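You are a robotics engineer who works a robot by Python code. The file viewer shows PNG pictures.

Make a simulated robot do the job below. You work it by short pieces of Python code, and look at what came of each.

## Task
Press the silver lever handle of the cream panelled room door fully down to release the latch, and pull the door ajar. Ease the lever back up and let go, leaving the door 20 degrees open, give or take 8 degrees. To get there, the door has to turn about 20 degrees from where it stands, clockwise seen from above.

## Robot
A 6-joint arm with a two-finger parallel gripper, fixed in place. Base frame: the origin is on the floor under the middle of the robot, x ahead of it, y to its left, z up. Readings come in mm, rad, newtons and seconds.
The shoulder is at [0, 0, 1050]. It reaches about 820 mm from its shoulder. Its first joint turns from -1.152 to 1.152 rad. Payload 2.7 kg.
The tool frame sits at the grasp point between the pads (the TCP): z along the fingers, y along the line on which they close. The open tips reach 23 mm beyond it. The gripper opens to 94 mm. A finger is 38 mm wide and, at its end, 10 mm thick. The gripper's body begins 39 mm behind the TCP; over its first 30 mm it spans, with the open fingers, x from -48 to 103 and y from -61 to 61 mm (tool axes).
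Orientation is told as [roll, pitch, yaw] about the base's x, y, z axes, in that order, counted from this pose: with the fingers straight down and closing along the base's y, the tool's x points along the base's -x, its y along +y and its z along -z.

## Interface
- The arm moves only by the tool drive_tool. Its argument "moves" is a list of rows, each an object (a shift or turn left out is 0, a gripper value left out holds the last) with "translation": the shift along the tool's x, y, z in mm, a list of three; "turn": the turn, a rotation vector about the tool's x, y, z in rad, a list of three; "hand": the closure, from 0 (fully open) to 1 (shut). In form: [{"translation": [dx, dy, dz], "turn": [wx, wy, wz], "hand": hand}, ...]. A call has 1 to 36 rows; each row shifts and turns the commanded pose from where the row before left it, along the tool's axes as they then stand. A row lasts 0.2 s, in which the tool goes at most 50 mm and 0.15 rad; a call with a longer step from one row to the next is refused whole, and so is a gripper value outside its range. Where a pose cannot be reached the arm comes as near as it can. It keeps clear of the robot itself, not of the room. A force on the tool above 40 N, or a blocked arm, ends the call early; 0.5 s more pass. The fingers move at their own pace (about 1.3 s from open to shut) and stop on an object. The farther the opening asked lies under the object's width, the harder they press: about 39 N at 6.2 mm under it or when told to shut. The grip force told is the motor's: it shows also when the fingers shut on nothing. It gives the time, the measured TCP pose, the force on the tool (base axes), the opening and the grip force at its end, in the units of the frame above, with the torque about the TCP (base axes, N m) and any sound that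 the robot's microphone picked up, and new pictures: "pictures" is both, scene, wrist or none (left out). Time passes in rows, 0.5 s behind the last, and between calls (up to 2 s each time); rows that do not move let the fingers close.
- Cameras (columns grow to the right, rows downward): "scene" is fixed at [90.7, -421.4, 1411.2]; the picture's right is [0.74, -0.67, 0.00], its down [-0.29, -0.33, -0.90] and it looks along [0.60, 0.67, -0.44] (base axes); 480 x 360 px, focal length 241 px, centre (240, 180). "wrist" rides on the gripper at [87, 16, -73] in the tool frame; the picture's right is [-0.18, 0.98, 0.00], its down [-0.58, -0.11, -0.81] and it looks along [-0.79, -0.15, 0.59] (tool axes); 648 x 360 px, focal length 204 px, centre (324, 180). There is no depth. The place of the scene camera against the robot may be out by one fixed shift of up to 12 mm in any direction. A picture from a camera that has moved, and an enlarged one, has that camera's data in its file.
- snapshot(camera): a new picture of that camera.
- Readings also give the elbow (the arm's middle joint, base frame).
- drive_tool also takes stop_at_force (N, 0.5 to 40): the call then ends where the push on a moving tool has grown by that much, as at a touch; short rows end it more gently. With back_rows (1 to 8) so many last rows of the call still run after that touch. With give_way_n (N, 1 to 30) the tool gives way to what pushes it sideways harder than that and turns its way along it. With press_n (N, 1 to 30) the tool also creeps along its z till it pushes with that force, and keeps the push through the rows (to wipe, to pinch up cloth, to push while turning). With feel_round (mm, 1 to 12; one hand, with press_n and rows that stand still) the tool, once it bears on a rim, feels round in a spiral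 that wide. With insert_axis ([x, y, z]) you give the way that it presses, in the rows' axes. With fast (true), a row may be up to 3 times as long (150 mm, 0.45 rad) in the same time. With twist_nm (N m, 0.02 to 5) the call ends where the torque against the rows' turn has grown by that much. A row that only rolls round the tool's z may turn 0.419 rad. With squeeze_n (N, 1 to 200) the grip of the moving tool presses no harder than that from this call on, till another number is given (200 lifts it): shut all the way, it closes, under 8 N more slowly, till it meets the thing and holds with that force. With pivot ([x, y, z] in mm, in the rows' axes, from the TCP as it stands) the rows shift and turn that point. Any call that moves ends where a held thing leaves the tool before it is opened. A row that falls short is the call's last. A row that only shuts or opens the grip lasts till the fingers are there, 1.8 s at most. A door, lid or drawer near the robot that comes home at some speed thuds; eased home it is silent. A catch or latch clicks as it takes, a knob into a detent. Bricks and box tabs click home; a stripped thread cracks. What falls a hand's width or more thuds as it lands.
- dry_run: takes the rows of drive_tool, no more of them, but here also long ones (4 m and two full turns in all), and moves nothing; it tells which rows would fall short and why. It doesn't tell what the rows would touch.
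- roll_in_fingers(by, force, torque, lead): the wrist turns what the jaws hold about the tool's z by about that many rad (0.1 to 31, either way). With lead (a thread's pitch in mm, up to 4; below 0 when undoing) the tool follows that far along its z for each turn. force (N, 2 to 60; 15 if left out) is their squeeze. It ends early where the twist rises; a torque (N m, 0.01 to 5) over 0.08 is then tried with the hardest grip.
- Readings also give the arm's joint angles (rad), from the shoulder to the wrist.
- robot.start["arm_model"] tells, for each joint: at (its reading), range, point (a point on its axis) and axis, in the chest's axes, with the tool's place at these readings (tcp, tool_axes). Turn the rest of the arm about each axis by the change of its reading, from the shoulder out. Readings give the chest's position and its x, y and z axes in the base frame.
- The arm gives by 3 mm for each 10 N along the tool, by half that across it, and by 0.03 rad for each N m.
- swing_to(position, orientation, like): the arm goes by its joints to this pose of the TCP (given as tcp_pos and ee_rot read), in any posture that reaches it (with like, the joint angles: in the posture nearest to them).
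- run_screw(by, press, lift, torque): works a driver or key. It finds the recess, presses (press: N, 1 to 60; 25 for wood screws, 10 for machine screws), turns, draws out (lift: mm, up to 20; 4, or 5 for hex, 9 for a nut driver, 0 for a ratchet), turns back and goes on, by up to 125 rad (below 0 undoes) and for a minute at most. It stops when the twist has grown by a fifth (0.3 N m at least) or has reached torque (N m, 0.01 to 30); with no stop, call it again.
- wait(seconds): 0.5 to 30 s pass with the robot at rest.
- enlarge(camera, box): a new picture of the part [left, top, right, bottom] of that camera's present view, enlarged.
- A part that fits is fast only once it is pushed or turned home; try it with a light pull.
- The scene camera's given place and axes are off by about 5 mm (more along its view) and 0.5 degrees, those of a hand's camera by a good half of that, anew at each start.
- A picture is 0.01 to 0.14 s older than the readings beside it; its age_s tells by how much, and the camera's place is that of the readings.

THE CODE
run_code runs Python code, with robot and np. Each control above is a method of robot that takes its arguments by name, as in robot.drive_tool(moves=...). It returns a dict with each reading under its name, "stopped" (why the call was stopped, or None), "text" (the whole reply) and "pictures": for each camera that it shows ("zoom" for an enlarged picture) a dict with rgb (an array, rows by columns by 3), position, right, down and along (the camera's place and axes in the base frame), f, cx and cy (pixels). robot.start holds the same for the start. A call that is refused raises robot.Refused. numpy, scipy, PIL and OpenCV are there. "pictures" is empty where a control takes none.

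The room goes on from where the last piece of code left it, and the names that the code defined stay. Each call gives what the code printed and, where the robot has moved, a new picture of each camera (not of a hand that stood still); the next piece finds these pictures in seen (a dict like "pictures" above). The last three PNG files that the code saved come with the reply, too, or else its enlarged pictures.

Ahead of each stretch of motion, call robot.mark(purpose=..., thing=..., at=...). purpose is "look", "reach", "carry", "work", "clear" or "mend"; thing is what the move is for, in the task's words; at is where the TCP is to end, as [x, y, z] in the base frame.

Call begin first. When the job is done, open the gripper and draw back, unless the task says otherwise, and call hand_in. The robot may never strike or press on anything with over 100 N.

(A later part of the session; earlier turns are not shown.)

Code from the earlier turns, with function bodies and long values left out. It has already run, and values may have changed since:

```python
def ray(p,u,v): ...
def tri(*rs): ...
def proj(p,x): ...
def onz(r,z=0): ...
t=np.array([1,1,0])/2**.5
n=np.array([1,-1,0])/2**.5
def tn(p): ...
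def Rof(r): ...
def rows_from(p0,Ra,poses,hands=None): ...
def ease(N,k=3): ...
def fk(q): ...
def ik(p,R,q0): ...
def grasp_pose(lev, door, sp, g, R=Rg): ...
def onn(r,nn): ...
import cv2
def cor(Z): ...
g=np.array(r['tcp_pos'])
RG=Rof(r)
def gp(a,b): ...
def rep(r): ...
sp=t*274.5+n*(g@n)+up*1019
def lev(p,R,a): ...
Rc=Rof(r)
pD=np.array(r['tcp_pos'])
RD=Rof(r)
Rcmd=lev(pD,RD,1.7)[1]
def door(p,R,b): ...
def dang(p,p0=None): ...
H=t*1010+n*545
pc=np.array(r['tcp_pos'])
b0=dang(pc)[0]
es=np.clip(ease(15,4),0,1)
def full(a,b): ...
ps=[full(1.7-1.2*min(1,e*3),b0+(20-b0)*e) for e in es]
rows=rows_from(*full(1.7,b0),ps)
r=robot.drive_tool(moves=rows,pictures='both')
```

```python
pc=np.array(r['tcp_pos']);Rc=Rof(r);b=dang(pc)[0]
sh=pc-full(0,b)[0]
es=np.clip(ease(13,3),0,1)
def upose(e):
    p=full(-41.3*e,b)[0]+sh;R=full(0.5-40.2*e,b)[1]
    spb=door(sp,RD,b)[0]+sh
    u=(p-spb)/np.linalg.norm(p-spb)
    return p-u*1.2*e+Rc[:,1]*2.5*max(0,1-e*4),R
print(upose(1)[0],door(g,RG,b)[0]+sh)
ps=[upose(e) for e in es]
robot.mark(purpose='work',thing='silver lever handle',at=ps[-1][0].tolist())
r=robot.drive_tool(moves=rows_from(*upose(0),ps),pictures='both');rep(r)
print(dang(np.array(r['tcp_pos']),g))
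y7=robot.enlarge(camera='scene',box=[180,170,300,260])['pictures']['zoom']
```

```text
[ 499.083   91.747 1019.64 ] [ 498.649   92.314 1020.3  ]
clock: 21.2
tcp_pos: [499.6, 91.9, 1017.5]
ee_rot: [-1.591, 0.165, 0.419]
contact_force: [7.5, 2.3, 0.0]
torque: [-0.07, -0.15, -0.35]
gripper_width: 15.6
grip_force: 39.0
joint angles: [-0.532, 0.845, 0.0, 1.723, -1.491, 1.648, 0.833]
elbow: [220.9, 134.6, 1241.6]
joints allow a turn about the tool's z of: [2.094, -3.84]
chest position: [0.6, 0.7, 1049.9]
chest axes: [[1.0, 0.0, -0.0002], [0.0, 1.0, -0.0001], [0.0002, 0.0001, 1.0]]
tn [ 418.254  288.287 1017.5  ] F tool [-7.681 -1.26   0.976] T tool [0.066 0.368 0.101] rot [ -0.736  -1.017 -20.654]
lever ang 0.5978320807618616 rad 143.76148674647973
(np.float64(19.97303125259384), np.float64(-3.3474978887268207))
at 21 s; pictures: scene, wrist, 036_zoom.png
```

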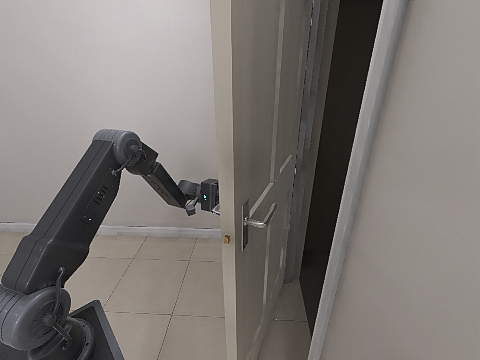

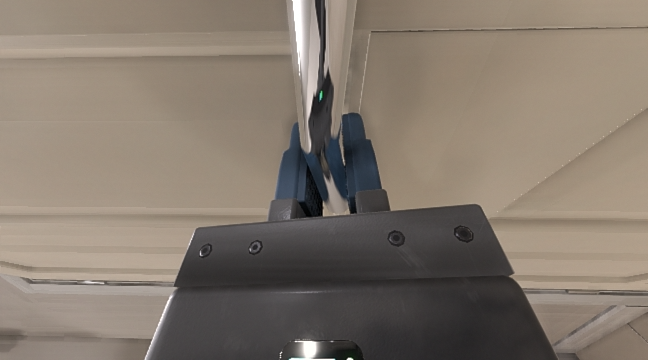

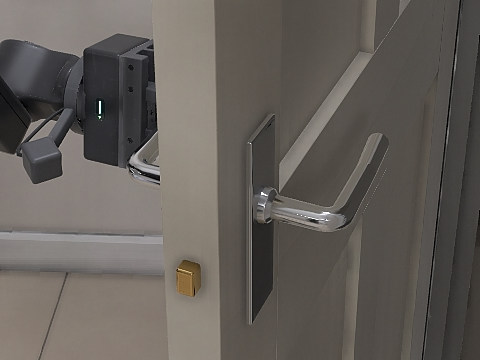

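```python
pc=np.array(r['tcp_pos']);Rc=Rof(r);S4=r['pictures']['scene']
rows=[{'translation':[-1.5,-1.5,0],'hand':0.8},{'hand':0.45}]+[{'translation':[0,0,-d],'hand':h} for d,h in[(8,.3),(18,.15),(28,0),(28,0),(20,0),(10,0)]]
print(robot.dry_run(moves=rows)['text'])
robot.mark(purpose='clear',thing='silver lever handle',at=(pc-112*Rc[:,2]).tolist())
r=robot.drive_tool(moves=rows,pictures='both');print(r['text'])
y8=robot.enlarge(camera='scene',box=[180,170,300,260])['pictures']['zoom']
y9=robot.enlarge(camera='scene',box=[210,260,330,360])['pictures']['zoom']
```

```text
every row is in reach
clock: 23.5
tcp_pos: [453.7, 195.6, 1019.1]
ee_rot: [-1.59, 0.166, 0.43]
contact_force: [-0.7, -0.3, 0.5]
torque: [-0.02, -0.02, -0.01]
gripper_width: 93.7
grip_force: 0.0
joint angles: [-0.77, 0.897, 0.0, 1.607, -1.307, 1.784, 0.794]
elbow: [191.5, 185.1, 1227.5]
joints allow a turn about the tool's z of: [2.094, -3.665]
chest position: [0.4, 0.6, 1049.9]
chest axes: [[1.0, 0.0, 0.0], [0.0, 1.0, 0.0], [0.0, 0.0, 1.0]]
heard: thud
at 24 s; pictures: scene, wrist, 040_zoom.png, 041_zoom.png
```

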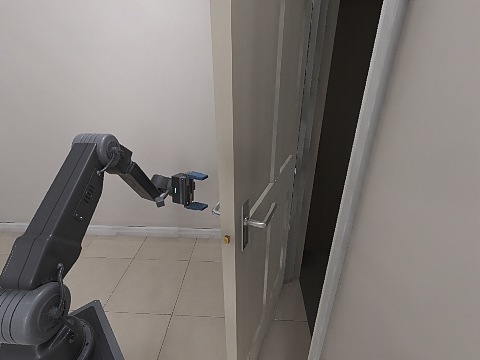

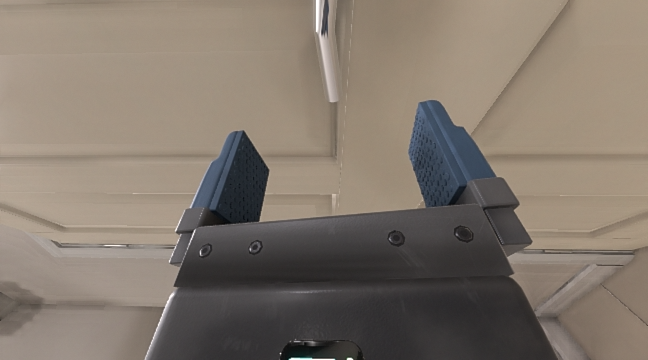

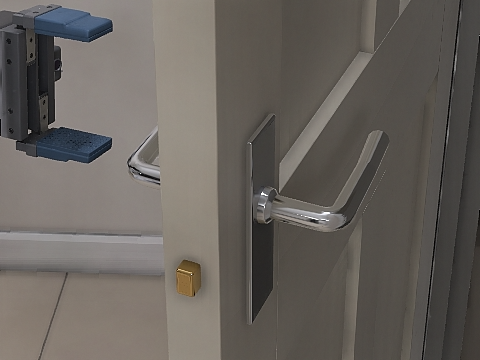

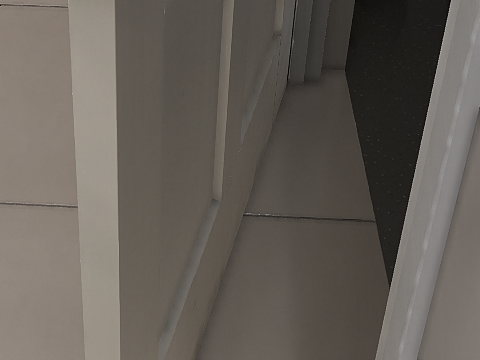

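```python
a=onz(ray(y9,287,84),8);b_=onz(ray(y9,197,358),8);d=a-b_
print('door open',45.1-np.degrees(np.arctan2(d[1],d[0])))
w=robot.wait(seconds=2);print(w['text'])
y10=robot.enlarge(camera='scene',box=[180,170,300,260])['pictures']['zoom']
gr=lambda Z:cv2.cvtColor(Z['rgb'][100:340,165:300],cv2.COLOR_RGB2GRAY).astype(np.float32)
print(cv2.phaseCorrelate(gr(y7),gr(y10)),cv2.phaseCorrelate(gr(y8),gr(y10)))
```

```text
door open 20.412877199274053
clock: 25.5
tcp_pos: [453.8, 195.3, 1019.0]
ee_rot: [-1.592, 0.167, 0.43]
contact_force: [-0.6, -0.3, -0.1]
mean force: [-0.02, -0.1, 0.07]
torque: [0.0, 0.01, -0.02]
gripper_width: 93.7
grip_force: 0.0
joint angles: [-0.768, 0.897, 0.0, 1.609, -1.309, 1.784, 0.794]
elbow: [191.5, 185.1, 1227.5]
chest position: [0.4, 0.6, 1049.9]
chest axes: [[1.0, 0.0, 0.0], [0.0, 1.0, 0.0], [0.0, 0.0, 1.0]]
((0.5572856852201369, 0.04290824696320783), 1.0029025004822532) ((0.45399364839116174, -0.035572510205483354), 0.9907840172449748)
at 26 s; pictures: scene, wrist, 044_zoom.png
```

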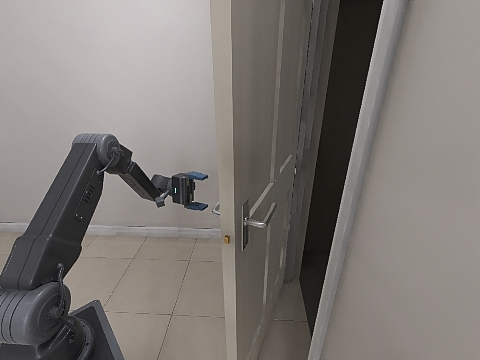

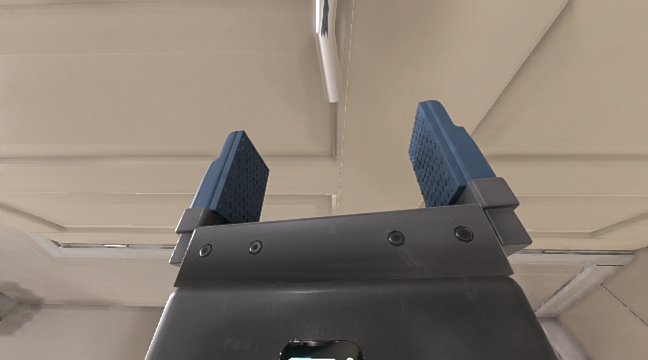

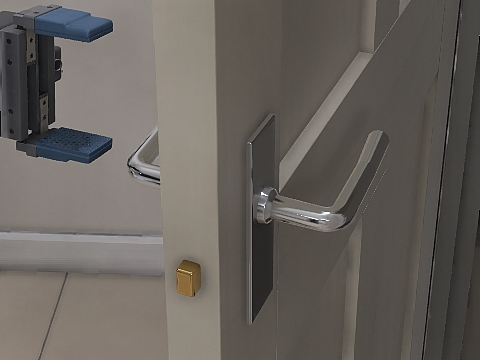

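Request:
hand_in()

```text
Handed in.
```

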